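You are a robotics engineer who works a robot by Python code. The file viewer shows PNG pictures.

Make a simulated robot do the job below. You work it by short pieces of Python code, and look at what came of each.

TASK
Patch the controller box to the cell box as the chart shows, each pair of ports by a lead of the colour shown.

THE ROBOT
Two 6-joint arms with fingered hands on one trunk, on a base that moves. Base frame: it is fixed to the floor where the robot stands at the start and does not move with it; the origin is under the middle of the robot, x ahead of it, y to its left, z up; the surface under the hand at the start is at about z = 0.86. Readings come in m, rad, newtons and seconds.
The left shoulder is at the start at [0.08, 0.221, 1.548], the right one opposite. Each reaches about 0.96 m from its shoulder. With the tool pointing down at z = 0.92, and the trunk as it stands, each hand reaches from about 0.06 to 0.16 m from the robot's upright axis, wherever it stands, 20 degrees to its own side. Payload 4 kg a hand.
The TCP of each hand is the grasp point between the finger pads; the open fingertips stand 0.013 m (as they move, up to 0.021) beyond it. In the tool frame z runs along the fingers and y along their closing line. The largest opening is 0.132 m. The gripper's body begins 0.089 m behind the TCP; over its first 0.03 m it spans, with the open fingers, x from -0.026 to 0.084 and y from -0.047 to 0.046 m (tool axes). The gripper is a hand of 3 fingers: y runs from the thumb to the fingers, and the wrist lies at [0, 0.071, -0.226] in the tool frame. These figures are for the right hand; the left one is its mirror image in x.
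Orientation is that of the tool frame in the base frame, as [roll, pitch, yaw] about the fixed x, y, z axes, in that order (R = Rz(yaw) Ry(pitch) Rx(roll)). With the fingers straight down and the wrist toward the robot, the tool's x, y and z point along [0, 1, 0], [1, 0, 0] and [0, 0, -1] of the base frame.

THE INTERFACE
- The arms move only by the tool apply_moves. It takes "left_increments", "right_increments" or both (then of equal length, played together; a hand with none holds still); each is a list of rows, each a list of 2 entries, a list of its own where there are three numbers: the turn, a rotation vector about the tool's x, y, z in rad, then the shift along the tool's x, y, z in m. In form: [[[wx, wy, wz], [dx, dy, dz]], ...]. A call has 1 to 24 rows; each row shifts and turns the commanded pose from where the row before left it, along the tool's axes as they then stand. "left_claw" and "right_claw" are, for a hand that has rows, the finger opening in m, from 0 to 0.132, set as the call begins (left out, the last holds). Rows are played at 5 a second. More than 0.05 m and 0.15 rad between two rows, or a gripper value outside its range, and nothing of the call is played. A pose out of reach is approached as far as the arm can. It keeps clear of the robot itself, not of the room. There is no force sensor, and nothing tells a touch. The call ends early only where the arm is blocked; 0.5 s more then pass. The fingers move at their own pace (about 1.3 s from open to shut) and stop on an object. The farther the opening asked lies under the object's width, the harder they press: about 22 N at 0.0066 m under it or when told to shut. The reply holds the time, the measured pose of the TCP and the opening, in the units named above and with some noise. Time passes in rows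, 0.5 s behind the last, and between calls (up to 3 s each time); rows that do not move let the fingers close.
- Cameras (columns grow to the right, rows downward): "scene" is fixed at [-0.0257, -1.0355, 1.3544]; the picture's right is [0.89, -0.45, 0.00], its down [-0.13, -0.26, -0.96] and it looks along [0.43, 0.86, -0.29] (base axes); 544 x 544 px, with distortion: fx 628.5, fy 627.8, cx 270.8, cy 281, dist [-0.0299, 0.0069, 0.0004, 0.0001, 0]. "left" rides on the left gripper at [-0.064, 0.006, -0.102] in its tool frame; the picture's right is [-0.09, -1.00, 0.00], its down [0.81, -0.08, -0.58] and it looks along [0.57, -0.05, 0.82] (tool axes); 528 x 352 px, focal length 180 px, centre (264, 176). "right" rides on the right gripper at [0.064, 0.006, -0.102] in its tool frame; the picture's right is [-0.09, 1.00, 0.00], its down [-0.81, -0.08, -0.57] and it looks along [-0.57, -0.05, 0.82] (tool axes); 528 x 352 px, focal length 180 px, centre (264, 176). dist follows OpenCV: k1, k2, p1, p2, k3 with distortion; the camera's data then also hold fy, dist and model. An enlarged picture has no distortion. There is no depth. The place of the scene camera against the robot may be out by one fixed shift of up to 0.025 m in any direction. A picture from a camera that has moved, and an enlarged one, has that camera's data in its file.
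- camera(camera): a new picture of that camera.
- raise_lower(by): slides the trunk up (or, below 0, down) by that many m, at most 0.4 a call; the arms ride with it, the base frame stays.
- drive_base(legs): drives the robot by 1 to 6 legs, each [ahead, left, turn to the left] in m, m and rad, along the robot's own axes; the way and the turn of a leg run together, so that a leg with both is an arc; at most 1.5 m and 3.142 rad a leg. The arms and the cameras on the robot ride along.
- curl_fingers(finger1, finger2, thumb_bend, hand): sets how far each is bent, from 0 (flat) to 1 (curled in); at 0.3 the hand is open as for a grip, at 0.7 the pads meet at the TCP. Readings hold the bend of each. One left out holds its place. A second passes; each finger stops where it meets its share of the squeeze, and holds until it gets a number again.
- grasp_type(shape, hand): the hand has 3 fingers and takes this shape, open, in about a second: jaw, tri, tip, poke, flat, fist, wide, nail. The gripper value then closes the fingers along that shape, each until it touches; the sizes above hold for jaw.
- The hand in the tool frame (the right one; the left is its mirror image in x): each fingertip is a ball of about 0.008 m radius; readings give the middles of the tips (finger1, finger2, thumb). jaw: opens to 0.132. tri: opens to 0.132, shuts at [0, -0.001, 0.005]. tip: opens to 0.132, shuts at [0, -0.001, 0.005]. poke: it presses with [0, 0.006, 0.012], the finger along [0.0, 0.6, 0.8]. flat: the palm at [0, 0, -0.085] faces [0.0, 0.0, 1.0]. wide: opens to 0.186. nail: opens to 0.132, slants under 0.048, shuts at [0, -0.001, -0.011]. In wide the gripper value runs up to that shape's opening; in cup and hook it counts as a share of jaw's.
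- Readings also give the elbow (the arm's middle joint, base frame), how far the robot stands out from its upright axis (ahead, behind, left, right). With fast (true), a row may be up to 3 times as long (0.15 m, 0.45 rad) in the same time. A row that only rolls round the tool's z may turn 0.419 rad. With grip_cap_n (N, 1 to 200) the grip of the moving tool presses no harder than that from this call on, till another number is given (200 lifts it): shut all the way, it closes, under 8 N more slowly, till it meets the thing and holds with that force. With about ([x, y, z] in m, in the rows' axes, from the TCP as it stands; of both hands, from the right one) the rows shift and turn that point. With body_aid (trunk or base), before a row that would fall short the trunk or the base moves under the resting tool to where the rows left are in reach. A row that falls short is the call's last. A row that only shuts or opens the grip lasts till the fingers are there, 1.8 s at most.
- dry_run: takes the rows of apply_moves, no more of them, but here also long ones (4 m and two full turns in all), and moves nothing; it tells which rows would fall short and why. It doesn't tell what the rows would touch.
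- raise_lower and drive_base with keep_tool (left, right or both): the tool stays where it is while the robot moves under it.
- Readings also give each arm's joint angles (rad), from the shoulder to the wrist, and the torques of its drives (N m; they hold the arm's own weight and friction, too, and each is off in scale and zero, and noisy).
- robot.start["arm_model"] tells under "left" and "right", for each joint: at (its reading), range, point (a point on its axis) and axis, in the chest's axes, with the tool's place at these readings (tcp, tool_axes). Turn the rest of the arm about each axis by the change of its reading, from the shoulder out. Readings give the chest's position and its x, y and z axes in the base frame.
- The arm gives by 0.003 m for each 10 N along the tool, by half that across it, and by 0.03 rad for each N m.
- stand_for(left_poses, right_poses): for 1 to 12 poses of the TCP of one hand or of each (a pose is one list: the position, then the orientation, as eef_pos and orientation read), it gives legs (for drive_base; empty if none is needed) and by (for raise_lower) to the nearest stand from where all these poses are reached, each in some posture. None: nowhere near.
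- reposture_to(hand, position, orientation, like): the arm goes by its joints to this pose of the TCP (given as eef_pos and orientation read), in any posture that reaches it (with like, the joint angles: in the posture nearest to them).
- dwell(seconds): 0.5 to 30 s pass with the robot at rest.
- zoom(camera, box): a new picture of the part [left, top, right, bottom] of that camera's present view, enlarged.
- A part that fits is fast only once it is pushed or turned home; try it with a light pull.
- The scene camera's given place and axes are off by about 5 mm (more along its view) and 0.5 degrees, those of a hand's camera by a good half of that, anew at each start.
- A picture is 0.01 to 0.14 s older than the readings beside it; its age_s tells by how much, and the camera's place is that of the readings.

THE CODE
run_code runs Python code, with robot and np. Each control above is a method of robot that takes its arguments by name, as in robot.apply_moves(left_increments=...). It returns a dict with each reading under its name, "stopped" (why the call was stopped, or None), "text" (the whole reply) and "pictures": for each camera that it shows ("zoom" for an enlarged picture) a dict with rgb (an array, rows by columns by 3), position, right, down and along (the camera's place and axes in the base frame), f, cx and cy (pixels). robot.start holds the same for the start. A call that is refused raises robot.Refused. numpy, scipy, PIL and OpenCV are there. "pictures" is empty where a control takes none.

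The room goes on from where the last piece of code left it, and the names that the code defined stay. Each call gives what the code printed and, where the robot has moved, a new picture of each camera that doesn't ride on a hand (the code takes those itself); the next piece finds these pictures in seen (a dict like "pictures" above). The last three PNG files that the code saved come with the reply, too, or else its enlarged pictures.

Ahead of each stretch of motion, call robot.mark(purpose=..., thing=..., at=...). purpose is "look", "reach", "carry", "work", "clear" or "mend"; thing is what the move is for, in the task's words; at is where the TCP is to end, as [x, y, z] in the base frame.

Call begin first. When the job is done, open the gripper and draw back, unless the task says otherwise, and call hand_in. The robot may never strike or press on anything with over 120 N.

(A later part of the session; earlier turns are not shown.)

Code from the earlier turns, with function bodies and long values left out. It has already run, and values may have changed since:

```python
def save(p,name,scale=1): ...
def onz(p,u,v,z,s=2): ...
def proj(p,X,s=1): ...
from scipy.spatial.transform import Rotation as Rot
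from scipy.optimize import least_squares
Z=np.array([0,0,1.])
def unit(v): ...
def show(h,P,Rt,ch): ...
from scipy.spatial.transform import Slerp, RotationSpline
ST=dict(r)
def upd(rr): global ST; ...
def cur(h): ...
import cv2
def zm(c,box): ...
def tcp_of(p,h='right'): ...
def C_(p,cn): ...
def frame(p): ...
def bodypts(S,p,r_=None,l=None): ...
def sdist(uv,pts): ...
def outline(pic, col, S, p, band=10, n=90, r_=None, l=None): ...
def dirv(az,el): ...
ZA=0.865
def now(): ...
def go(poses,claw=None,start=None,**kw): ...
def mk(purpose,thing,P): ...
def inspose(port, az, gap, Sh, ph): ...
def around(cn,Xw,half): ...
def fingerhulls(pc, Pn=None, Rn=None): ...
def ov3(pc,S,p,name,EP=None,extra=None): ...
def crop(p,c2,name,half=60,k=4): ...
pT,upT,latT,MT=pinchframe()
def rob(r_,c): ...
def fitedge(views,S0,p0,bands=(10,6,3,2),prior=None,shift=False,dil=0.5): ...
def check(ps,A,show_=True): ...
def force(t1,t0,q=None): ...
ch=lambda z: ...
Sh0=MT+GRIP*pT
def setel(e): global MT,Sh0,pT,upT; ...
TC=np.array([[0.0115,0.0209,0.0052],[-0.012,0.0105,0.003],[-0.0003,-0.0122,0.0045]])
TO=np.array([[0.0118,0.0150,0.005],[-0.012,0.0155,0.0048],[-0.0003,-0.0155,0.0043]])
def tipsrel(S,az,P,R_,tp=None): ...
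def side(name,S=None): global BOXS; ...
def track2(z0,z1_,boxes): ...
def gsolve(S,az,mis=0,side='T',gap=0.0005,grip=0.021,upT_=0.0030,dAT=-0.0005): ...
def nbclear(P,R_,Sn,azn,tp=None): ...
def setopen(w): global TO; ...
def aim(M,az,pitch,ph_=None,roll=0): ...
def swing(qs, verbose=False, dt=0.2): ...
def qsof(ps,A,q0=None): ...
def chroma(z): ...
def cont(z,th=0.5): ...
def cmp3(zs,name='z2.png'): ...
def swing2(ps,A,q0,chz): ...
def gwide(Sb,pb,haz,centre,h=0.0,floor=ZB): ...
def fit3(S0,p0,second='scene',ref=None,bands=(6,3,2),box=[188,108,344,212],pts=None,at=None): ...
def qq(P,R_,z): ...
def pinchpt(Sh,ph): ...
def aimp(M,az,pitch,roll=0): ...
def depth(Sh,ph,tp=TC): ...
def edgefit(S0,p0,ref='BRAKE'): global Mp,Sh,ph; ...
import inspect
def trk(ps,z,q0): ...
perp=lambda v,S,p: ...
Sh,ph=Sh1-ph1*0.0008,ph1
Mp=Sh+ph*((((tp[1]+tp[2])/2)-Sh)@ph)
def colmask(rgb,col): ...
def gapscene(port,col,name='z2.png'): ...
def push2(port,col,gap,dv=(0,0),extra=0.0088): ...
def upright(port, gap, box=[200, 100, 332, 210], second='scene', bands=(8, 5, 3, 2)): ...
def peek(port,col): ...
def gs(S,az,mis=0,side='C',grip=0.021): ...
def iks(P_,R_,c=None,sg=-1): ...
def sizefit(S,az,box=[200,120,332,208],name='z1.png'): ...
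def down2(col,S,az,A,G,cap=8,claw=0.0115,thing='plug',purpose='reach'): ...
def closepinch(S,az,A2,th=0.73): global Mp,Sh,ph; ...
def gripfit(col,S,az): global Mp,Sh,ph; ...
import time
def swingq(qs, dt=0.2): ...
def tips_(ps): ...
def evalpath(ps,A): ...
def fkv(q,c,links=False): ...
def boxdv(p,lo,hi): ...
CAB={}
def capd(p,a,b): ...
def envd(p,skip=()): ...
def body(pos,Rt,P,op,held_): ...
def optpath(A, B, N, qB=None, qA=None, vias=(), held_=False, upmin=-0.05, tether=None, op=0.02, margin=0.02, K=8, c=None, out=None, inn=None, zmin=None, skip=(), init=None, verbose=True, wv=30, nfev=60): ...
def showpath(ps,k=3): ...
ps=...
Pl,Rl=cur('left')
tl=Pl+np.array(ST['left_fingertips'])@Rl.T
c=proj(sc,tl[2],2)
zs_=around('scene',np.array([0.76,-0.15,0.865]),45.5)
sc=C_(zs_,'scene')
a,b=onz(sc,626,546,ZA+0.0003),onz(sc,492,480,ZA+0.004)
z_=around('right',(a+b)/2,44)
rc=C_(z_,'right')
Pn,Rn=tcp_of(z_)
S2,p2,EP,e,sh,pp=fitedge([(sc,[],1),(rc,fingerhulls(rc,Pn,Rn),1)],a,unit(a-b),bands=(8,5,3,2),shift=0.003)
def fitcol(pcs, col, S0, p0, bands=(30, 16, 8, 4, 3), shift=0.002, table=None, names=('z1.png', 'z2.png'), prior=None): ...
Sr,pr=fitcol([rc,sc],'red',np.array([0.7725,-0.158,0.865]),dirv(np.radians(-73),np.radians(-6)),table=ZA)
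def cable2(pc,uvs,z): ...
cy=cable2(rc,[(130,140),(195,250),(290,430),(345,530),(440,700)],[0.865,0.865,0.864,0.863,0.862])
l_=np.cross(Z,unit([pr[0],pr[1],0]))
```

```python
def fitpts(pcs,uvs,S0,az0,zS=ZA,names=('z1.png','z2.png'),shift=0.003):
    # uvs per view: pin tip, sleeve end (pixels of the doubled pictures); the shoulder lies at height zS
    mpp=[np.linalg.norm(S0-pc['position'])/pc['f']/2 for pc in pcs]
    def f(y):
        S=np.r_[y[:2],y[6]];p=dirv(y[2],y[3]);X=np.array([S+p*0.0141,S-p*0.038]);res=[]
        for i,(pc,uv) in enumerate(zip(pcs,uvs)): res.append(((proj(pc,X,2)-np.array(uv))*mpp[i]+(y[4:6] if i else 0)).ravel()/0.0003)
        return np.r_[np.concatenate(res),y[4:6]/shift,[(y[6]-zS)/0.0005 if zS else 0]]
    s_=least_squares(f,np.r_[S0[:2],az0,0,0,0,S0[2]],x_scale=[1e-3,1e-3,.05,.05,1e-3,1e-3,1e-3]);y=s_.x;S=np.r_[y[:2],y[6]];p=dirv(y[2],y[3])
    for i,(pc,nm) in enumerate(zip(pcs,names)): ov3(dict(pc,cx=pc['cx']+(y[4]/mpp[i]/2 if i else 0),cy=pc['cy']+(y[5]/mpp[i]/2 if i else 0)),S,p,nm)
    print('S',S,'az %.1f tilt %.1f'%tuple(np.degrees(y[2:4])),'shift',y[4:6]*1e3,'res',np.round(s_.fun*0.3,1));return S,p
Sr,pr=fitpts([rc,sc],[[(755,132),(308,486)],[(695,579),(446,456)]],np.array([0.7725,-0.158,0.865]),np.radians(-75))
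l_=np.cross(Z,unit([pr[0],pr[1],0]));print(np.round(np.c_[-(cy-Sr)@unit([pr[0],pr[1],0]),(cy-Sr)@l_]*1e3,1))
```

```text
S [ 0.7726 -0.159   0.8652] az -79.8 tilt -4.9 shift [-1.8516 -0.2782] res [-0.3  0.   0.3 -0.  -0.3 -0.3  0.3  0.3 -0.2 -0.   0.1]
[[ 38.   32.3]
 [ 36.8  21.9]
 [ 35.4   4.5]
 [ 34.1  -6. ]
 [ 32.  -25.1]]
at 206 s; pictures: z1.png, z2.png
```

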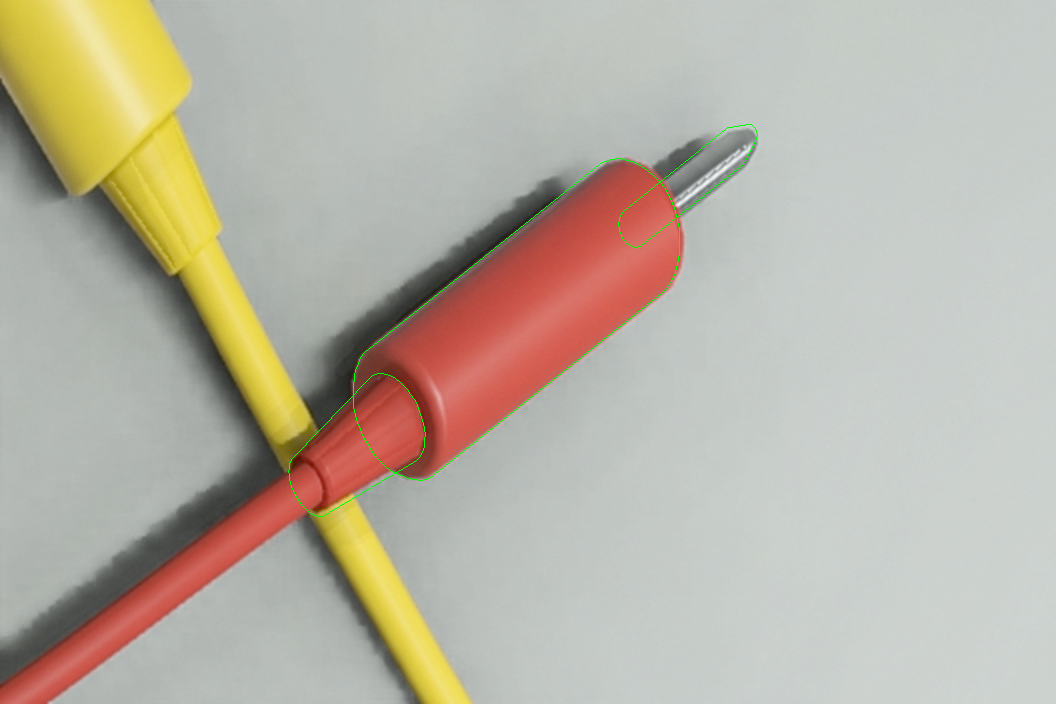

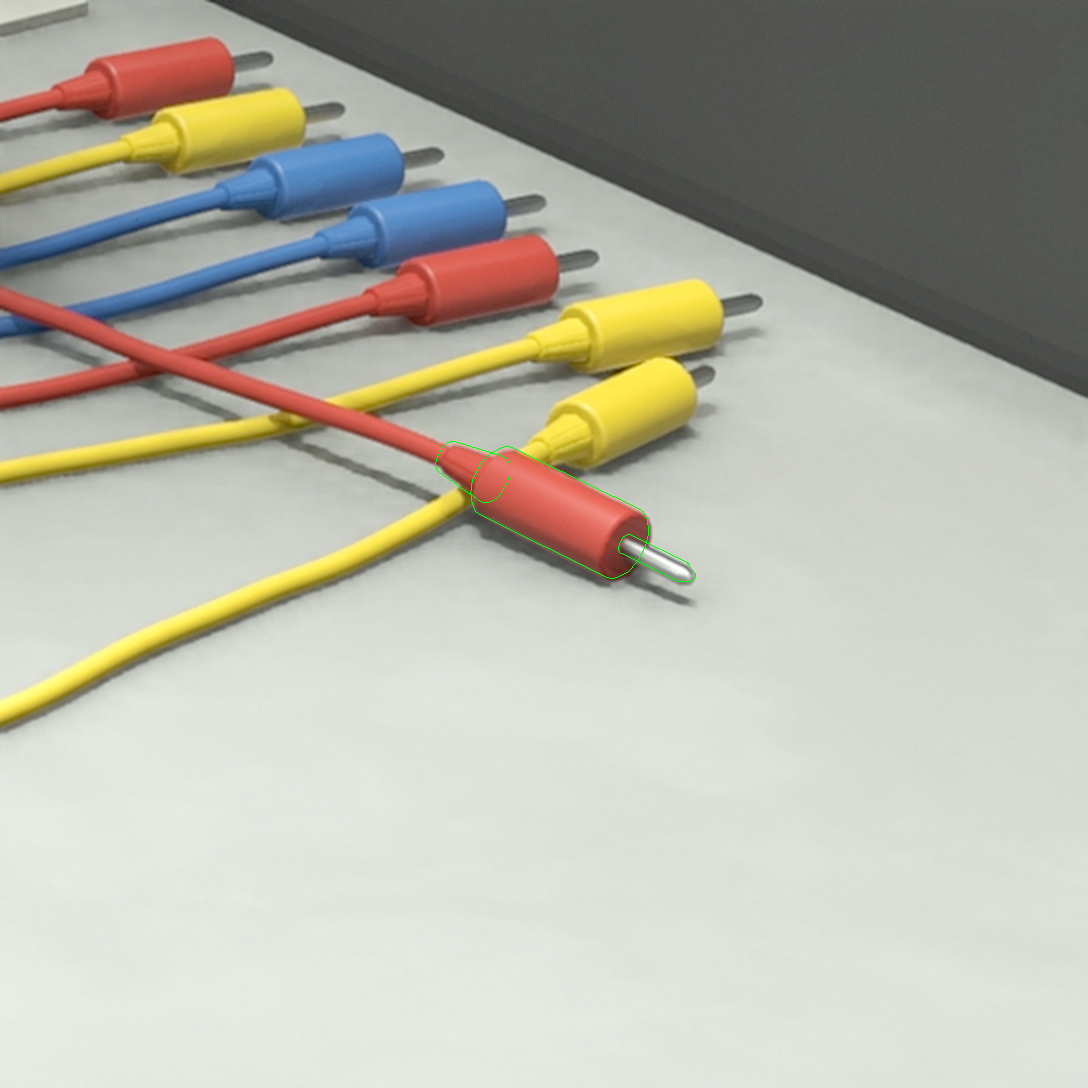

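```python
def links(P,R_,tp=None):
    tp=np.array(TO if tp is None else tp);out=[]
    for t,chain,r_ in[(tp[1],[(0,0,0),(0,0.0141,-0.0125),(0,0.030,-0.043)],0.0077),(tp[2],[(0,0,0),(0,-0.0158,-0.0145),(0,-0.036,-0.043)],0.0092)]:
        c=np.array(chain);out.append((np.vstack([t+c[i]+np.outer(np.linspace(0,1,15),c[i+1]-c[i]) for i in(0,1)])@R_.T+P,r_))
    return out
def cabclear(P,R_,cab,tp=None): return [round(float((np.min([capd(p,cab[i],cab[i+1]) for i in range(len(cab)-1)])-r_-0.002)*1e3),1) for p,r_ in links(P,R_,tp)]
azr=np.arctan2(pr[1],pr[0]);e6=onz(rc,195,252,ZA);d6=unit(onz(rc,130,140,ZA)-e6);S6f=e6+d6*0.038;az6f=np.arctan2(d6[1],d6[0]);print(S6f,np.degrees(az6f))
setopen(0.0135);S0_=np.array([Sr[0],Sr[1],ZA])
for el in (40,48,55,62):
    setel(el)
    for mis in (-30,-15,0,15,30):
        out=[]
        for grip in (0.018,0.021):
            G=gs(S0_,azr,mis,'C',grip);out.append((nbclear(*G,S6f,az6f)[1],cabclear(*G,cy[1:])))
        print(el,mis,out,np.round(tipsrel(S0_,azr,*G)[1:,0]))
setel(40)
```

```text
[ 0.8241 -0.1083  0.865 ] 15.972660204386688
40 -30 [(6.0, [-1.1, 12.7]), (3.8, [-3.2, 9.9])] [28. 14.]
40 -15 [(-1.6, [2.2, 6.2]), (-3.3, [-0.1, 3.7])] [24. 18.]
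40 0 [(-6.4, [6.4, -0.3]), (-7.2, [3.8, -2.1])] [20. 22.]
40 15 [(-6.4, [11.0, -4.8]), (-7.1, [8.1, -5.6])] [16. 26.]
40 30 [(-6.2, [15.0, -5.8]), (-7.0, [12.0, -6.6])] [12. 30.]
48 -30 [(8.8, [-1.3, 13.3]), (6.2, [-3.6, 10.5])] [28. 14.]
48 -15 [(1.2, [2.2, 7.0]), (-0.9, [-0.3, 4.5])] [24. 18.]
48 0 [(-4.0, [6.5, 0.9]), (-5.0, [3.8, -1.1])] [20. 22.]
48 15 [(-4.9, [10.9, -3.4]), (-6.0, [8.0, -4.5])] [16. 26.]
48 30 [(-5.3, [14.9, -5.0]), (-6.4, [12.0, -6.1])] [12. 30.]
55 -30 [(10.2, [-1.5, 13.8]), (7.5, [-3.9, 11.0])] [28. 14.]
55 -15 [(3.1, [2.2, 7.9]), (0.9, [-0.4, 5.3])] [24. 18.]
55 0 [(-1.9, [6.6, 2.1]), (-3.0, [3.7, -0.0])] [20. 22.]
55 15 [(-3.7, [10.9, -2.1]), (-5.0, [7.9, -3.6])] [16. 26.]
55 30 [(-4.6, [14.8, -4.3]), (-5.9, [11.9, -5.6])] [12. 30.]
62 -30 [(11.6, [-1.7, 14.4]), (9.0, [-4.1, 11.5])] [28. 14.]
62 -15 [(4.9, [2.2, 8.8]), (2.6, [-0.5, 6.1])] [24. 18.]
62 0 [(-0.0, [6.5, 3.1]), (-1.3, [3.6, 0.9])] [20. 22.]
62 15 [(-2.6, [10.8, -1.1]), (-4.1, [7.8, -2.8])] [16. 26.]
62 30 [(-4.0, [14.7, -3.7]), (-5.6, [11.8, -5.2])] [12. 30.]
at 206 s; pictures: none, as the robot has not moved
```

```python
setel(50);setopen(0.014)
S0_=np.array([Sr[0],Sr[1],ZA+0.001]);G=gs(S0_,azr,-17,'C',0.019);print(tipsrel(S0_,azr,*G).tolist(),nbclear(*G,S6f,az6f),cabclear(*G,cy[1:]))
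A=now();B=(G[0]+[0,0,0.02],G[1]);print(iks(*B))
CAB['red8']=np.array([[0.544,0.133,0.965],[0.555,0.118,0.988],[0.60,0.075,0.985],[0.665,0.02,0.93],[0.72,-0.04,0.885],[0.755,-0.09,0.872]])
ps,inf=optpath(A,B,13,inn=(-Z,0.02),K=5,op=0.024);showpath(ps,2)
if check(ps,A):
    mk('mend','red lead, free plug',G[0]);go(ps,start=A,claw=0.024)
    z_=zm('right',[188,120,320,208]);rc=C_(z_,'right');Pn,Rn=tcp_of(z_)
    S2,p2,EP,e,sh,pp=fitedge([(rc,fingerhulls(rc,Pn,Rn),1)],Sr,pr,bands=(16,10,6,3,2),prior=lambda S,p:[(p[2]-pr[2])*150,(S[2]-0.8655)/0.001]);ov3(pp[0],S2,p2,'z1.png',EP[0]);print(S2,p2,e,ST['right_fingertips'])
    zA=side('z2.png',Sr+[0,0.015,0.012])
```

```text
[[4.4, -11.7, 15.8], [22.9, -15.6, 1.4], [15.1, 17.0, 2.8]] [-0.0, 2.6] [1.4, 7.7]
None
Traceback (most recent call last):
  File "code196", line 5, in <module>
    ps,inf=optpath(A,B,13,inn=(-Z,0.02),K=5,op=0.024);showpath(ps,2)
           ~~~~~~~^^^^^^^^^^^^^^^^^^^^^^^^^^^^^^^^^^^
  File "code186", line 35, in optpath
    c=c or chest();qA=(ikn(*A,np.array(ST['right_joint angles']),c) if qA is None else qA)[JI];qB=(iks(*B,c) if qB is None else qB)[JI]
                                                                                                  ~~~~~~~~~~~~~~~~~~~~~~~~~~~~~~~~~^^^^
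TypeError: 'NoneType' object is not subscriptable
at 206 s; pictures: 890_zoom.png
```

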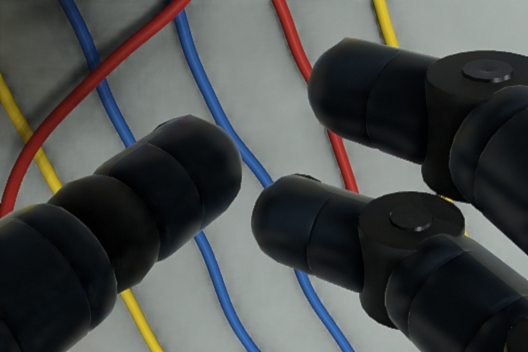

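```python
for z in (1.30,1.34,1.38,1.41,1.43): print(z,show('right',*G,ch(z)))
for azl in (-30,-45,-60):
  for z in (1.34,1.38,1.42,1.46): print(azl,z,show('right',*inspose('SUPPLY 3',azl,0.014,Sh0,pT),ch(z)))
print(ST['left_elbow'],ST['left_eef_pos'],ST['right_joint angles'])
```

```text
1.3 [-0.06  0.76  0.93 -0.48 -1.06  2.78] m=0.22 | [-0.06  0.76  0.93  2.67  1.06 -0.36] m=0.20
1.34 [-0.06  0.77  0.8  -0.51 -0.95  2.85] m=0.15 | [-0.06  0.77  0.8   2.63  0.95 -0.29] m=0.23
1.38 [-0.06  0.81  0.6  -0.58 -0.82  2.95] m=0.05 | [-0.06  0.81  0.6   2.56  0.82 -0.19] m=0.30
1.41 far
1.43 far
-30 1.34 [-0.36  0.79  0.84  1.28 -1.59  2.44] m=0.42 | [-0.36  0.79  0.84 -1.86  1.59 -0.7 ] m=0.42
-30 1.38 [-0.36  0.81  0.68  1.28 -1.55  2.31] m=0.45 | [-0.36  0.81  0.68 -1.86  1.55 -0.83] m=0.45
-30 1.42 [-0.36  0.91  0.37  1.29 -1.49  2.1 ] m=0.34 | [-0.36  0.91  0.37 -1.85  1.49 -1.04] m=0.34
-30 1.46 far
-45 1.34 [-0.34  0.59  1.19  1.23 -1.41  2.66] m=0.34 | [-0.34  0.59  1.19 -1.91  1.41 -0.48] m=0.60
-45 1.38 [-0.34  0.58  1.09  1.25 -1.38  2.55] m=0.45 | [-0.34  0.58  1.09 -1.89  1.38 -0.59] m=0.63
-45 1.42 [-0.34  0.59  0.95  1.28 -1.34  2.43] m=0.57 | [-0.34  0.59  0.95 -1.86  1.34 -0.71] m=0.67
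-45 1.46 [-0.34  0.63  0.77  1.31 -1.3   2.29] m=0.71 | [-0.34  0.63  0.77 -1.83  1.3  -0.85] m=0.71
-60 1.34 [-0.34  0.43  1.45  1.11 -1.22  2.86] m=0.14 | [-0.34  0.43  1.45 -2.03  1.22 -0.28] m=0.79
-60 1.38 [-0.34  0.41  1.36  1.15 -1.17  2.75] m=0.25 | [-0.34  0.41  1.36 -1.99  1.17 -0.39] m=0.84
-60 1.42 [-0.34  0.41  1.25  1.2  -1.13  2.64] m=0.36 | [-0.34  0.41  1.25 -1.94  1.13 -0.5 ] m=0.88
-60 1.46 [-0.34  0.42  1.12  1.26 -1.09  2.51] m=0.49 | [-0.34  0.42  1.12 -1.88  1.09 -0.63] m=0.92
[0.4295, 0.4022, 1.308] [0.7391, 0.3503, 1.3047] [-0.047, 0.661, 0.0, 1.117, 0.405, -1.438, 1.895]
at 206 s; pictures: none, as the robot has not moved
```

```python
dzT=-0.10;A=now();B=(G[0]+[0,0,0.02-dzT],G[1]);print(iks(*B))
ps,inf=optpath(A,B,13,K=4,op=0.024);showpath(ps,2)
def lookplug(S,p,box=[188,120,320,208],bands=(16,10,6,3,2),zs=0.001):
    z_=zm('right',box);rc=C_(z_,'right');Pn,Rn=tcp_of(z_)
    S2,p2,EP,e,sh,pp=fitedge([(rc,fingerhulls(rc,Pn,Rn),1)],S,p,bands=bands,prior=lambda S_,p_:[(p_[2]-p[2])*150,(S_[2]-S[2])/zs]);ov3(pp[0],S2,p2,'z1.png',EP[0])
    print(S2,'az %.1f tilt %.1f fit %.2f'%(np.degrees(np.arctan2(p2[1],p2[0])),np.degrees(np.arcsin(p2[2])),e),[len(a) for j,a in EP[0]]);return S2,p2,(Pn,Rn)
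if check(ps,A):
    mk('mend','red lead, free plug',G[0]);go(ps,start=A,claw=0.024)
    r=upd(robot.raise_lower(by=dzT));print(r['stopped'],r['chest position'],r['right_fingertips'])
    S2,p2,A=lookplug(Sr,pr);zA=side('z2.png',Sr+[0,0.015,0.012])
```

```text
[-0.0582  0.7537  0.      0.8574 -0.4984 -0.9863  2.825 ]
{'cost': 0.16, 'pen': {'rot': 0.05, 'q': 0.03, 'qacc': 0.05}, 'clear': {}, 'wmax': 0.108, 'vmax': 0.014}
[[0.731, -0.017, 0.97], [0.738, -0.036, 0.971], [0.744, -0.058, 0.974], [0.752, -0.084, 0.977], [0.76, -0.107, 0.981], [0.766, -0.128, 0.984], [0.769, -0.14, 0.986]]
right 13 rows; far: [] min margin 0.18 max step 0.10 end q [-0.06  0.75  0.    0.86 -0.5  -0.99  2.83]
right clear {'table': (0.101, 0, 2), 'back': (0.081, 12, 6), 'left': (0.452, 0, 6), 'cell': (0.167, 0, 2), 'ctrl': (0.306, 0, 6), 'chart': (0.06, 0, 6)}
every row is in reach
t 209.7 err [-0.364   2.0161  1.5656] mm [-0.0027  0.0017 -0.0021] w 0.0237 cz 1.4499
None [0.0053, 0.1696, 1.3519] [[0.0121, 0.0202, 0.0052], [-0.0119, 0.02, 0.0052], [-0.0001, -0.0209, 0.0038]]
[ 0.7726 -0.1573  0.8655] az -78.1 tilt -4.9 fit 0.73 [62, 14, 34]
at 212 s; pictures: scene, z1.png, z2.png
```

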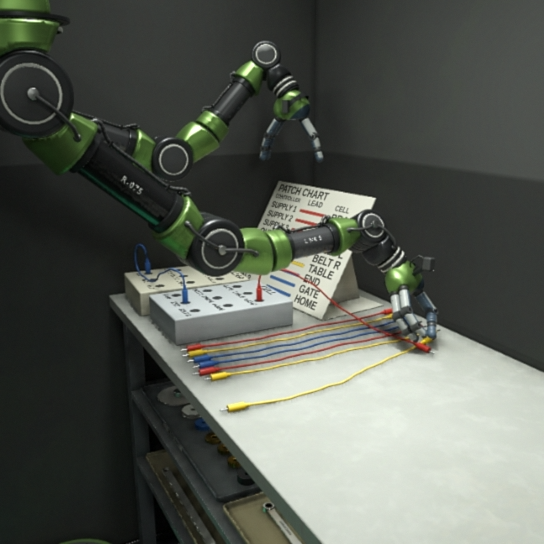

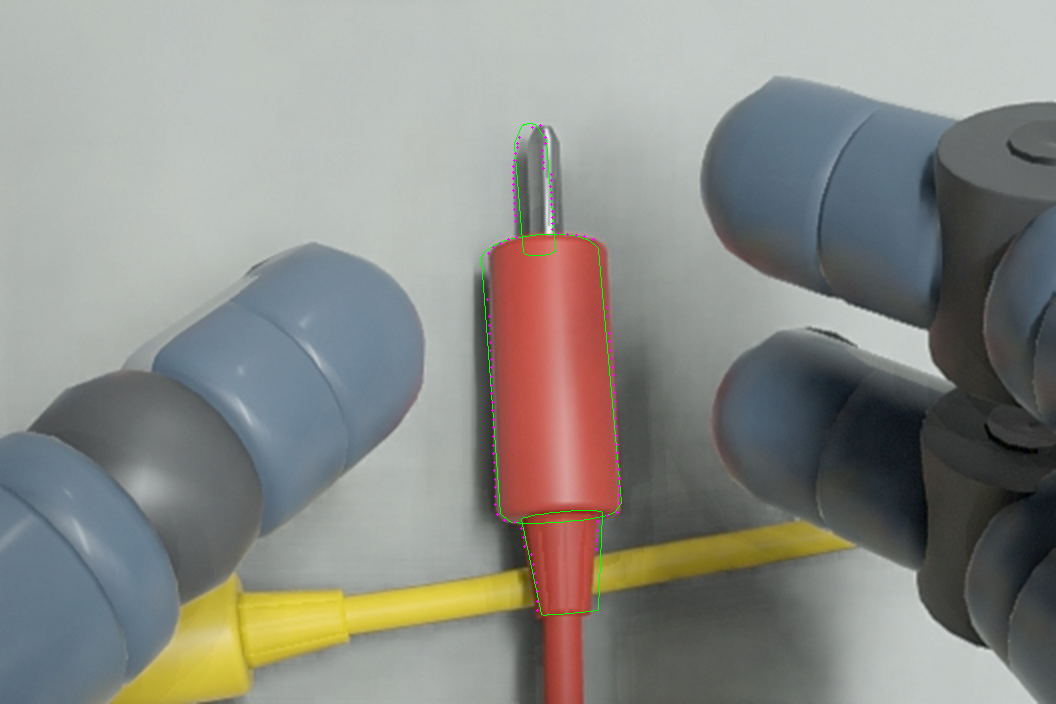

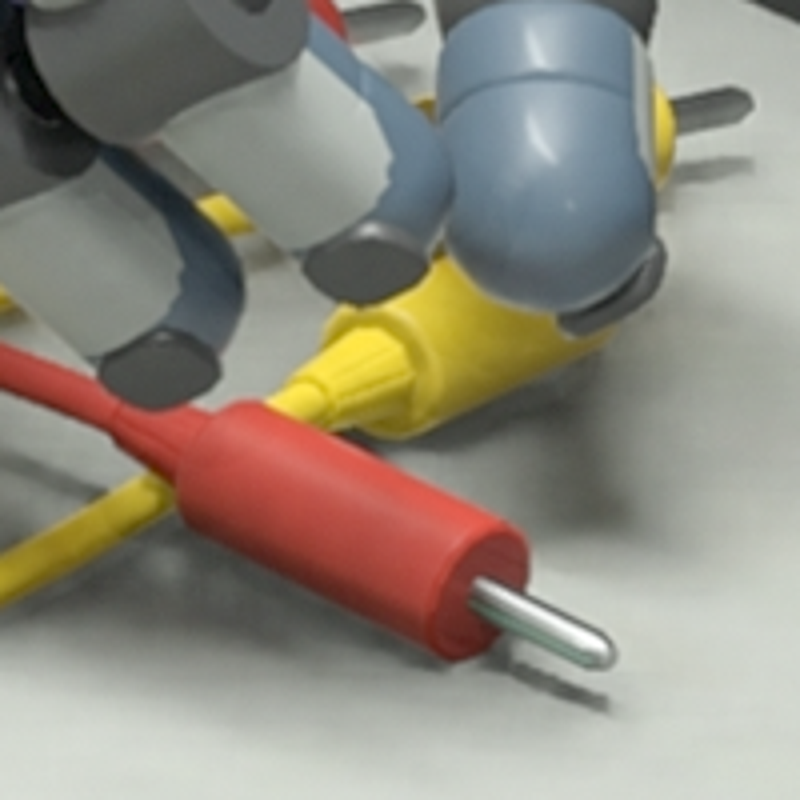

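```python
def colfit(col,S,p,box=[188,120,320,208],bands=(16,8,4,3),name='z1.png'):
    z_=zm('right',box);rc=C_(z_,'right');tl=np.arcsin(p[2]);x=np.array([S[0],S[1],np.arctan2(p[1],p[0])]);g=lambda x:(np.r_[x[:2],S[2]],dirv(x[2],tl))
    for band in bands:
        E=outline(rc,col,*g(x),band=band)
        s_=least_squares(lambda y:sdist(proj(rc,bodypts(*g(y))),E),x,loss='cauchy',f_scale=max(0.7,band/5),x_scale=[1e-3,1e-3,0.05]);x=s_.x
    if name: ov3(rc,*g(x),name)
    print('plug',g(x)[0],'az %.1f fit %.2f/%d'%(np.degrees(x[2]),np.median(np.abs(s_.fun)),len(E)));return (*g(x),tcp_of(z_))
def gs(S,az,mis=0,side='C',grip=0.021,el=None,extra=0.0003):
    if el: setel(el)
    el=np.degrees(np.arccos(pT[2]));T=0.0043+(el-30)*0.000055;A_=max(0.0014,0.0017+(el-40)*0.00009)
    return gsolve(S,az,mis,side,0.0005,grip,T-0.0009+extra,A_-T)
S2,p2,A=colfit('red',np.r_[Sr[:2],0.8655],pr);azr=np.arctan2(p2[1],p2[0]);sh_=S2-Sr;sh_[2]=0
for el,mis,grip in((45,-17,0.0195),(42,-19,0.019),(40,-20,0.019)):
    G=gs(S2,azr,mis,'C',grip,el);print(el,mis,tipsrel(S2,azr,*G).tolist(),tipsrel(S2,azr,*G,tp=TC)[1:].tolist(),nbclear(*G,S6f+sh_,az6f),cabclear(*G,cy[1:]+sh_),iks(*G))
```

```text
plug [ 0.7722 -0.1578  0.8655] az -81.2 fit 0.33/44
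45 -17 [[6.3, -12.0, 18.0], [23.4, -15.6, 1.8], [15.6, 17.0, 4.6]] [[24.7, -10.2, 2.1], [15.5, 13.5, 5.1]] [-1.2, 2.9] [0.4, 8.1] [-0.0918  0.7767  0.      0.709  -0.6957 -0.8976  3.0006]
42 -19 [[7.1, -12.3, 18.6], [23.5, -15.5, 1.7], [14.5, 16.8, 4.4]] [[24.6, -10.0, 1.9], [14.5, 13.3, 4.9]] [-1.6, 3.1] [0.2, 9.0] [-0.1076  0.8435  0.      0.56   -0.8128 -0.8901  3.1191]
40 -20 [[7.9, -12.4, 19.1], [23.8, -15.4, 1.6], [14.2, 16.8, 4.2]] [[24.8, -9.9, 1.7], [14.3, 13.2, 4.8]] [-2.0, 2.8] [-0.2, 9.2] [-0.1175  0.9086  0.      0.4163 -0.9015 -0.8734 -3.0657]
at 212 s; pictures: z1.png
```

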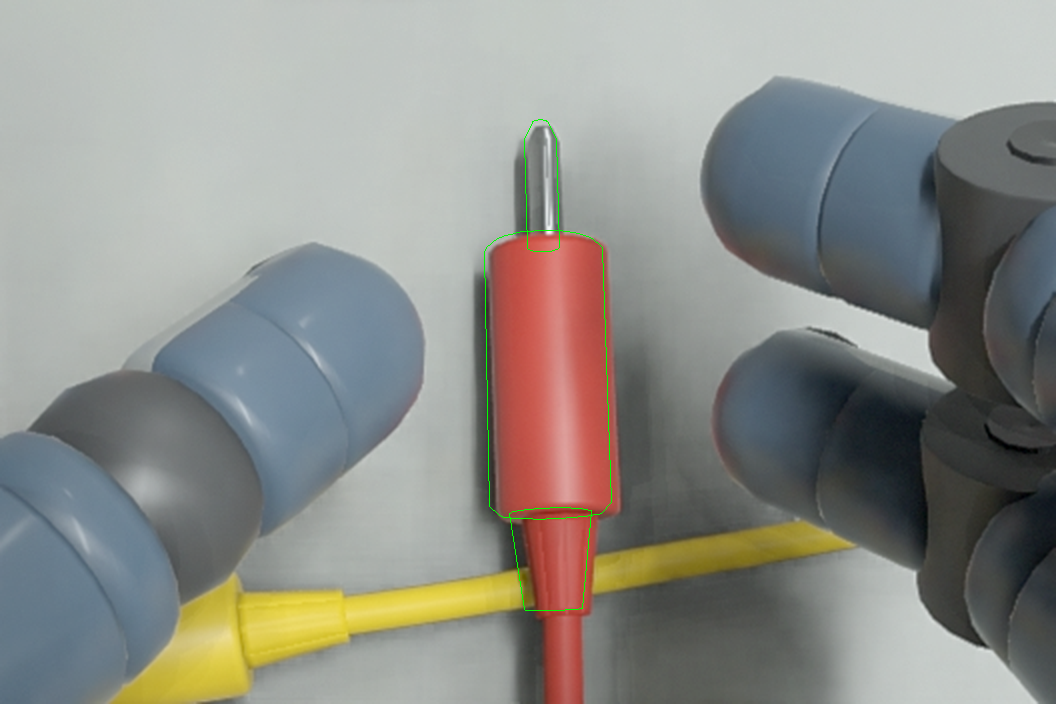

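```python
def cscore(rgb,col):
    a=rgb.astype(np.float32)+6;r,g,b=a[...,0],a[...,1],a[...,2];s=r+g+b
    if col=='red': return np.clip(((r-g)/s-0.06)/0.16,0,1)
    if col=='yellow': return np.clip(((g-b)/s-0.06)/0.16,0,1)
    return np.clip(((b-r)/s-0.12)/0.12,0,1)
_th=np.linspace(0,2*np.pi,20,endpoint=False)
def ring_(c,p,r_): a,b=frame(p);return c+r_*(np.outer(np.cos(_th),a)+np.outer(np.sin(_th),b))
def shapes(S,p):
    return [np.vstack([ring_(S,p,0.0055),ring_(S-p*0.0008,p,0.00605),ring_(S-p*0.0274,p,0.00605),ring_(S-p*0.0282,p,0.0053)]),
            np.vstack([ring_(S-p*0.028,p,0.0042),ring_(S-p*0.038,p,0.0029)]),np.vstack([ring_(S-p*0.038,p,0.002),ring_(S-p*0.043,p,0.002)])]
def silfit(views,col,S0,p0,prior=None,bands=(0.004,0.002,0.001,0.0005),shift=0.0,names=('z1.png','z2.png'),quiet=False):
    # views: (picture, hidden outlines); views after the first may shift in their plane
    a,b=frame(p0);nv=len(views);x=np.r_[S0,0,0,np.zeros(2*nv)];g=lambda x:(x[:3],unit(p0+a*x[3]+b*x[4]))
    mpp=[(S0-pc['position'])@pc['along']/pc['f'] for pc,_ in views];Ms=[cscore(pc['rgb'],col) for pc,_ in views]
    P_=lambda x:[dict(pc,cx=pc['cx']+x[5+2*i]/mpp[i],cy=pc['cy']+x[6+2*i]/mpp[i]) for i,(pc,_) in enumerate(views)]
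    sd=lambda pc,sh,q:np.min([sdist(proj(pc,s),q) for s in sh],0)
    for band in bands:
        smp=[];S,p=g(x);sh=shapes(S,p)
        for i,pc in enumerate(P_(x)):
            w=max(band/mpp[i],2.0);uv=np.vstack([proj(pc,s) for s in sh]);H_,W_=Ms[i].shape;st=max(1,int(w/4))
            lo=np.maximum(uv.min(0)-w-1,1).astype(int);hi=np.minimum(uv.max(0)+w+1,[W_-2,H_-2]).astype(int)
            q=np.stack(np.meshgrid(np.arange(lo[0],hi[0],st),np.arange(lo[1],hi[1],st)),-1).reshape(-1,2).astype(float)
            ok=np.abs(sd(pc,sh,q))<w;e0,e1=proj(pc,S-p*0.040),proj(pc,S-p*0.045);ok&=((q-e0)@unit(e1-e0)<0)
            for o in views[i][1]: ok&=sdist(o,q)>0.5
            q=q[ok];sg=max(w/4,0.8);Mb=cv2.GaussianBlur(Ms[i],(0,0),sg*0.8);smp.append((q,Mb[q[:,1].astype(int),q[:,0].astype(int)],sg,st*mpp[i]/band))
        def f(y):
            S,p=g(y);sh=shapes(S,p);res=[]
            for i,(pc,(q,m,sg,wt)) in enumerate(zip(P_(y),smp)):
                if len(q): res.append(rob(0.5-0.5*np.tanh(sd(pc,sh,q)/sg*0.85)-m,0.3)*wt*3)
                res.append(y[5+2*i:7+2*i]/(shift if (shift and i) else 1e-6)*0.3)
            if prior: res.append(np.array(prior(S,p),float))
            return np.concatenate(res)
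        s_=least_squares(f,x,x_scale=[1e-3]*3+[0.05]*2+[1e-3]*(2*nv),max_nfev=25);x=s_.x
    S,p=g(x);sh=shapes(S,p);err=[round(float(np.abs(0.5-0.5*np.tanh(sd(pc,sh,q)/sg*0.85)-m).mean()),3) if len(q) else None for pc,(q,m,sg,wt) in zip(P_(x),smp)]
    for pc,nm in zip(P_(x),names):
        if nm: ov3(pc,S,p,nm)
    if not quiet: print('S',S,'az %.1f tilt %.1f'%(np.degrees(np.arctan2(p[1],p[0])),np.degrees(np.arcsin(p[2]))),'misfit',err,'shift',np.round(x[7:]*1e3,1))
    return S,p
def seeplug(col,S,p,zs=0.002,ts=0.002,box=[188,120,320,208],bands=(0.005,0.0025,0.0012,0.0006),name='z1.png'):
    z_=zm('right',box);rc=C_(z_,'right');Pn,Rn=tcp_of(z_)
    S2,p2=silfit([(rc,fingerhulls(rc,Pn,Rn))],col,S,p,prior=lambda S_,p_:[(p_[2]-p[2])/ts*0.3,(S_[2]-S[2])/zs*0.3],bands=bands,names=(name,));return S2,p2,(Pn,Rn)
t_=time.time();S2,p2,A=seeplug('red',np.r_[Sr[:2],0.8655],pr);print(time.time()-t_)
S2,p2,A=seeplug('red',S2,pr,zs=0.02);print(A[0]-S2)
```

```text
S [ 0.7719 -0.1571  0.8684] az -80.6 tilt -4.9 misfit [0.107] shift []
2.7402565479278564
S [ 0.7719 -0.1571  0.8685] az -80.6 tilt -4.9 misfit [0.106] shift []
[0.     0.0158 0.0294]
at 212 s; pictures: z1.png
```

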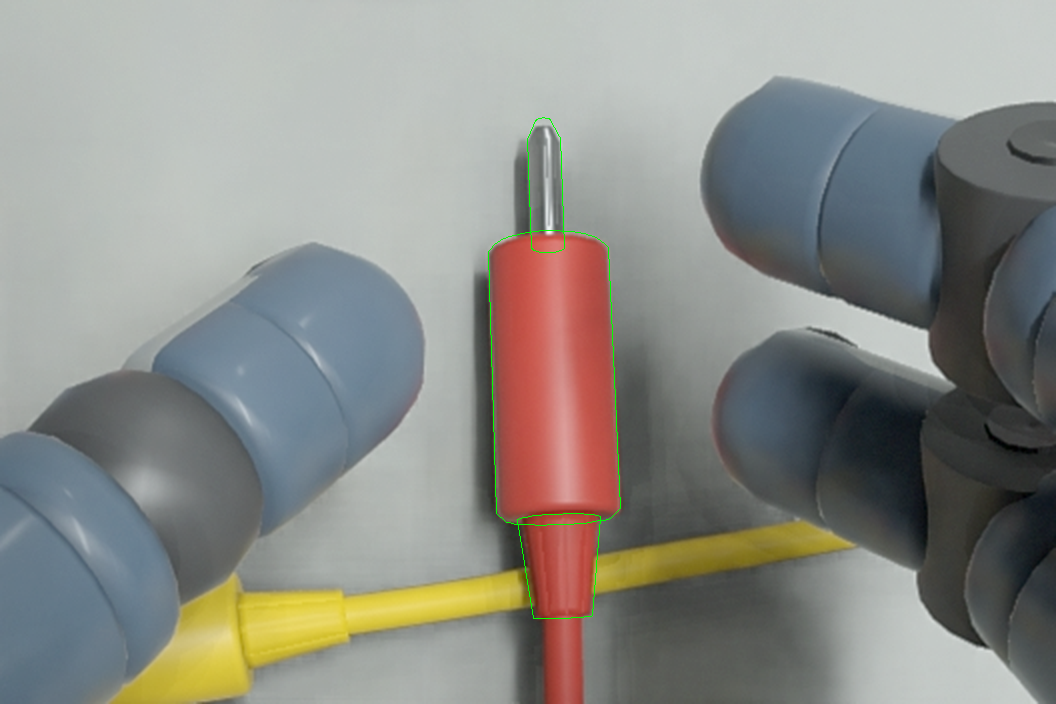

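```python
src=inspect.getsource(silfit)
src=src.replace("x=np.r_[S0,0,0,np.zeros(2*nv)]","x=np.r_[S0,0,0,np.zeros(2*nv),np.full(nv,0.4)]").replace("res.append(rob(0.5-0.5*np.tanh(sd(pc,sh,q)/sg*0.85)-m,0.3)*wt*3)","res.append(rob(0.5-0.5*np.tanh((sd(pc,sh,q)-y[5+2*nv+i])/sg*0.85)-m,0.3)*wt*3);res.append([(y[5+2*nv+i]-0.5)*0.5])").replace("[1e-3]*(2*nv),max_nfev","[1e-3]*(2*nv)+[1]*nv,max_nfev").replace("np.round(x[7:]*1e3,1))","np.round(x[7:5+2*nv]*1e3,1),'bleed',np.round(x[5+2*nv:],1))")
exec(src);SILSRC=src
S2,p2,A=seeplug('red',np.r_[Sr[:2],0.8655],pr,zs=0.02)
S2,p2,A=seeplug('red',np.r_[Sr[:2],0.8655],pr,zs=0.0001);azr=np.arctan2(p2[1],p2[0]);sh_=S2-Sr;sh_[2]=0
for el,mis,grip in((50,-14,0.0195),(47,-13,0.019),(45,-12,0.0185),(45,-13,0.0195)):
    G=gs(S2,azr,mis,'C',grip,el);print(el,mis,tipsrel(S2,azr,*G).tolist(),tipsrel(S2,azr,*G,tp=TC)[1:].tolist(),nbclear(*G,S6f+sh_,az6f),cabclear(*G,cy[1:]+sh_),iks(*G))
```

```text
S [ 0.7717 -0.1574  0.8664] az -80.6 tilt -4.9 misfit [0.138] shift [] bleed [0.6]
S [ 0.7717 -0.1576  0.8656] az -80.6 tilt -4.9 misfit [0.159] shift [] bleed [0.8]
50 -14 [[4.4, -11.5, 16.6], [22.5, -15.8, 1.8], [16.5, 17.1, 4.8]] [[24.1, -10.5, 2.4], [16.1, 13.6, 5.2]] [0.1, 2.8] [1.6, 7.4] [-0.06    0.7007  0.      0.8818 -0.5075 -0.9027  2.8292]
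47 -13 [[4.4, -11.1, 17.4], [21.7, -15.8, 1.7], [16.2, 17.2, 4.6]] [[23.4, -10.5, 2.2], [15.8, 13.7, 5.1]] [0.6, 1.9] [2.1, 7.0] [-0.0735  0.703   0.      0.858  -0.5659 -0.8912  2.8402]
45 -12 [[4.2, -10.8, 18.0], [21.0, -15.9, 1.8], [16.0, 17.3, 4.6]] [[22.7, -10.6, 2.1], [15.6, 13.8, 5.1]] [1.1, 1.3] [2.7, 6.8] [-0.0814  0.7006  0.      0.8485 -0.6    -0.8823  2.8396]
45 -13 [[5.5, -11.1, 18.0], [22.3, -15.8, 1.8], [16.8, 17.2, 4.6]] [[23.9, -10.5, 2.1], [16.4, 13.7, 5.1]] [0.0, 1.1] [1.6, 6.3] [-0.0849  0.7118  0.      0.8283 -0.6178 -0.8869  2.8684]
at 212 s; pictures: z1.png
```

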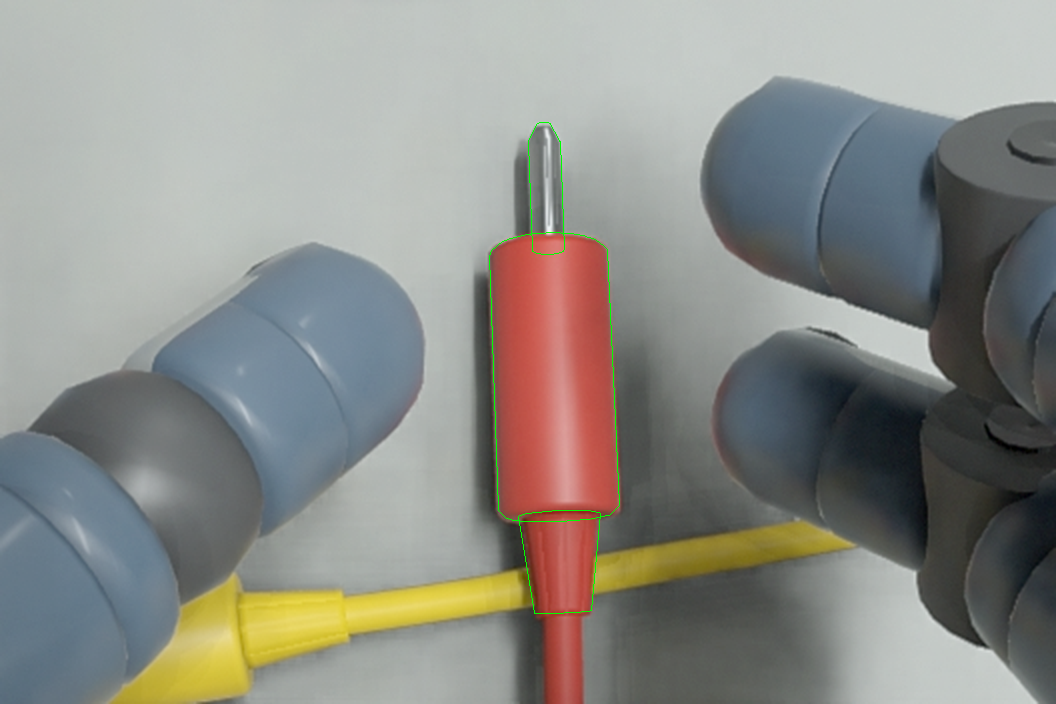

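```python
Sg=np.r_[S2[:2],0.8661];pg=p2;G=gs(Sg,azr,-12,'C',0.019,45)
def down3(col,S,p,A,G,cap=14,claw=0.014,thing='plug',purpose='reach',zs=0.002):
    mk(purpose,thing,G[0]);t0=ST['right_joint torques'];h=(A[0]-G[0])[2];sl=Slerp([0,1],Rot.from_matrix([A[1],G[1]]))
    Rm=sl([0.6]).as_matrix()[0]
    ps=([((A[0]*0.3+G[0]*0.7)*[1,1,0]+[0,0,G[0][2]+h*0.8],Rm)] if h>0.015 else [])+[(G[0]+[0,0,0.011],G[1]),(G[0]+[0,0,0.004],G[1]),G]
    go(ps,start=A,grip_cap_n=cap,claw=claw);F=force(ST['right_joint torques'],t0)
    S2,p2,A2=seeplug(col,S,p,zs=zs);print(tipsrel(S2,np.arctan2(p2[1],p2[0]),*A2,tp=ST['right_fingertips']).tolist(),ST['right_fingertips'],'force',F)
    return S2,p2,A2
Sg2,pg2,A2=down3('red',Sg,pg,A,G,thing='red lead, free plug',purpose='mend');zA=side('z2.png',Sr+[0,0.012,0.006])
```

```text
t 213.2 err [0.7393 0.63   3.0967] mm [-0.0016  0.0011  0.0019] w 0.0144 cz 1.3504
S [ 0.7725 -0.1577  0.8665] az -81.8 tilt -4.8 misfit [0.09] shift [] bleed [-0.]
[[5.8, -10.5, 18.7], [22.7, -13.6, 1.1], [18.4, 16.1, 5.4]] [[0.0126, 0.015, 0.0049], [-0.012, 0.013, 0.0054], [0.0001, -0.0148, 0.004]] force [-0.6034 -0.6344 -4.968 ]
at 213 s; pictures: scene, z1.png, z2.png
```

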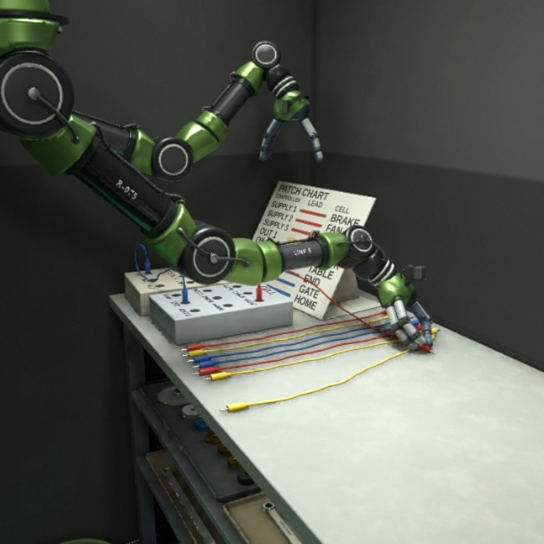

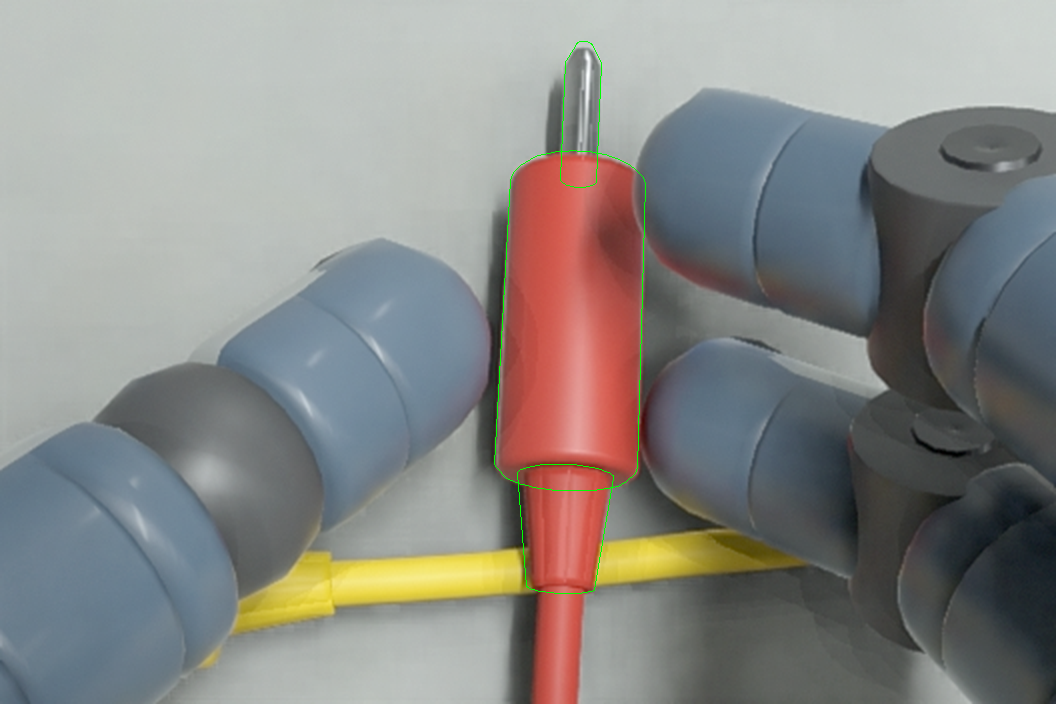

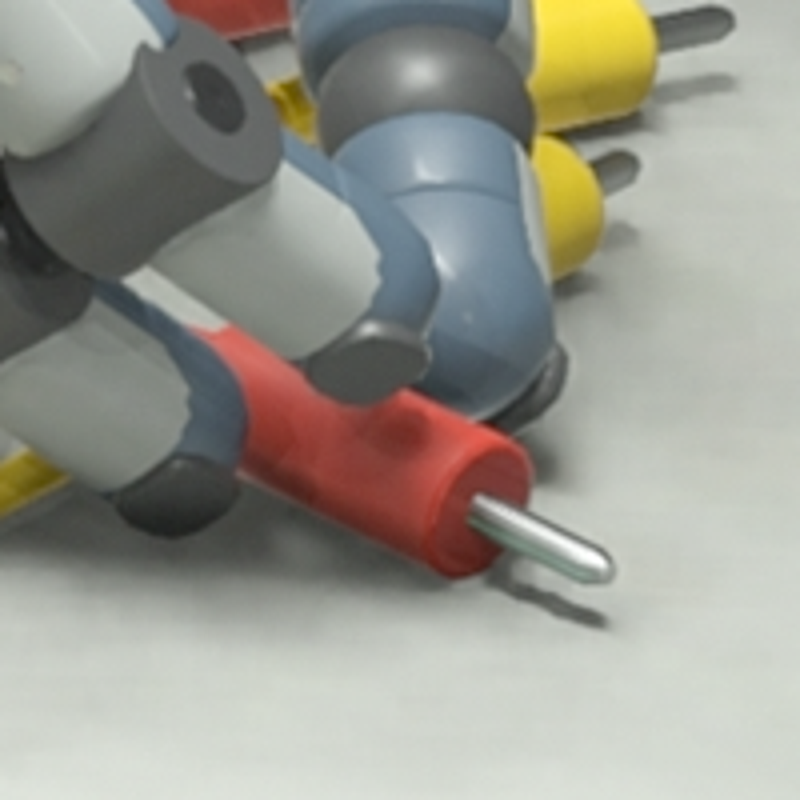

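```python
tp=np.array(ST['right_fingertips']);t1=ST['right_joint torques'];az2=np.arctan2(pg2[1],pg2[0])
D=Rot.from_rotvec(dirv(az2,0)*np.radians(-3.2)).as_matrix();c=A2[0]+A2[1]@tp[1];B=(c+D@(A2[0]-c)+Z*0.001,D@A2[1])
go([B],start=A2);print(ST['right_fingertips'],force(ST['right_joint torques'],t1))
def gripinfo(col,S,p,zs=0.002):
    global Sh,ph,Mp
    tp=np.array(ST['right_fingertips']);S3,p3,A3=seeplug(col,S,p,zs=zs);Pn,Rn=A3;Sh,ph=Rn.T@(S3-Pn),Rn.T@p3;Mp=Sh+ph*((((tp[1]+tp[2])/2)-Sh)@ph)
    print('tips',tp.tolist(),'d,grip,angle',np.round(depth(Sh,ph,tp),1),'axial A-T %.1f'%((tp[2]-tp[1])@ph*1e3),'tip distance %.1f'%(np.linalg.norm(tp[1]-tp[2])*1e3));return S3,p3,A3
def pinch(th=0.735,f2=0.77):
    r=upd(robot.curl_fingers(finger1=0.625,finger2=f2,thumb_bend=th,hand='right'));print('t',r['time'],r['right_bend'])
pinch();Sg3,pg3,A3=gripinfo('red',Sg2,pg2);zA=side('z2.png')
```

```text
t 214.0 err [1.2106 0.3506 0.7568] mm [-0.0014 -0.0061  0.0008] w 0.0135 cz 1.351
[[0.0126, 0.015, 0.0049], [-0.0115, 0.0149, 0.0062], [0.0003, -0.0173, 0.0041]] [-1.235   0.2035  0.8509]
t 214.9 [0.62, 0.67, 0.72]
S [ 0.7687 -0.1593  0.8671] az -89.7 tilt -4.8 misfit [0.079] shift [] bleed [-0.1]
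tips [[0.012, 0.0204, 0.0051], [-0.0114, 0.0143, 0.0053], [-0.0004, -0.0073, 0.0033]] d,grip,angle [ 1.6 20.6 39.6] axial A-T 0.2 tip distance 24.3
at 215 s; pictures: scene, z1.png, z2.png
```

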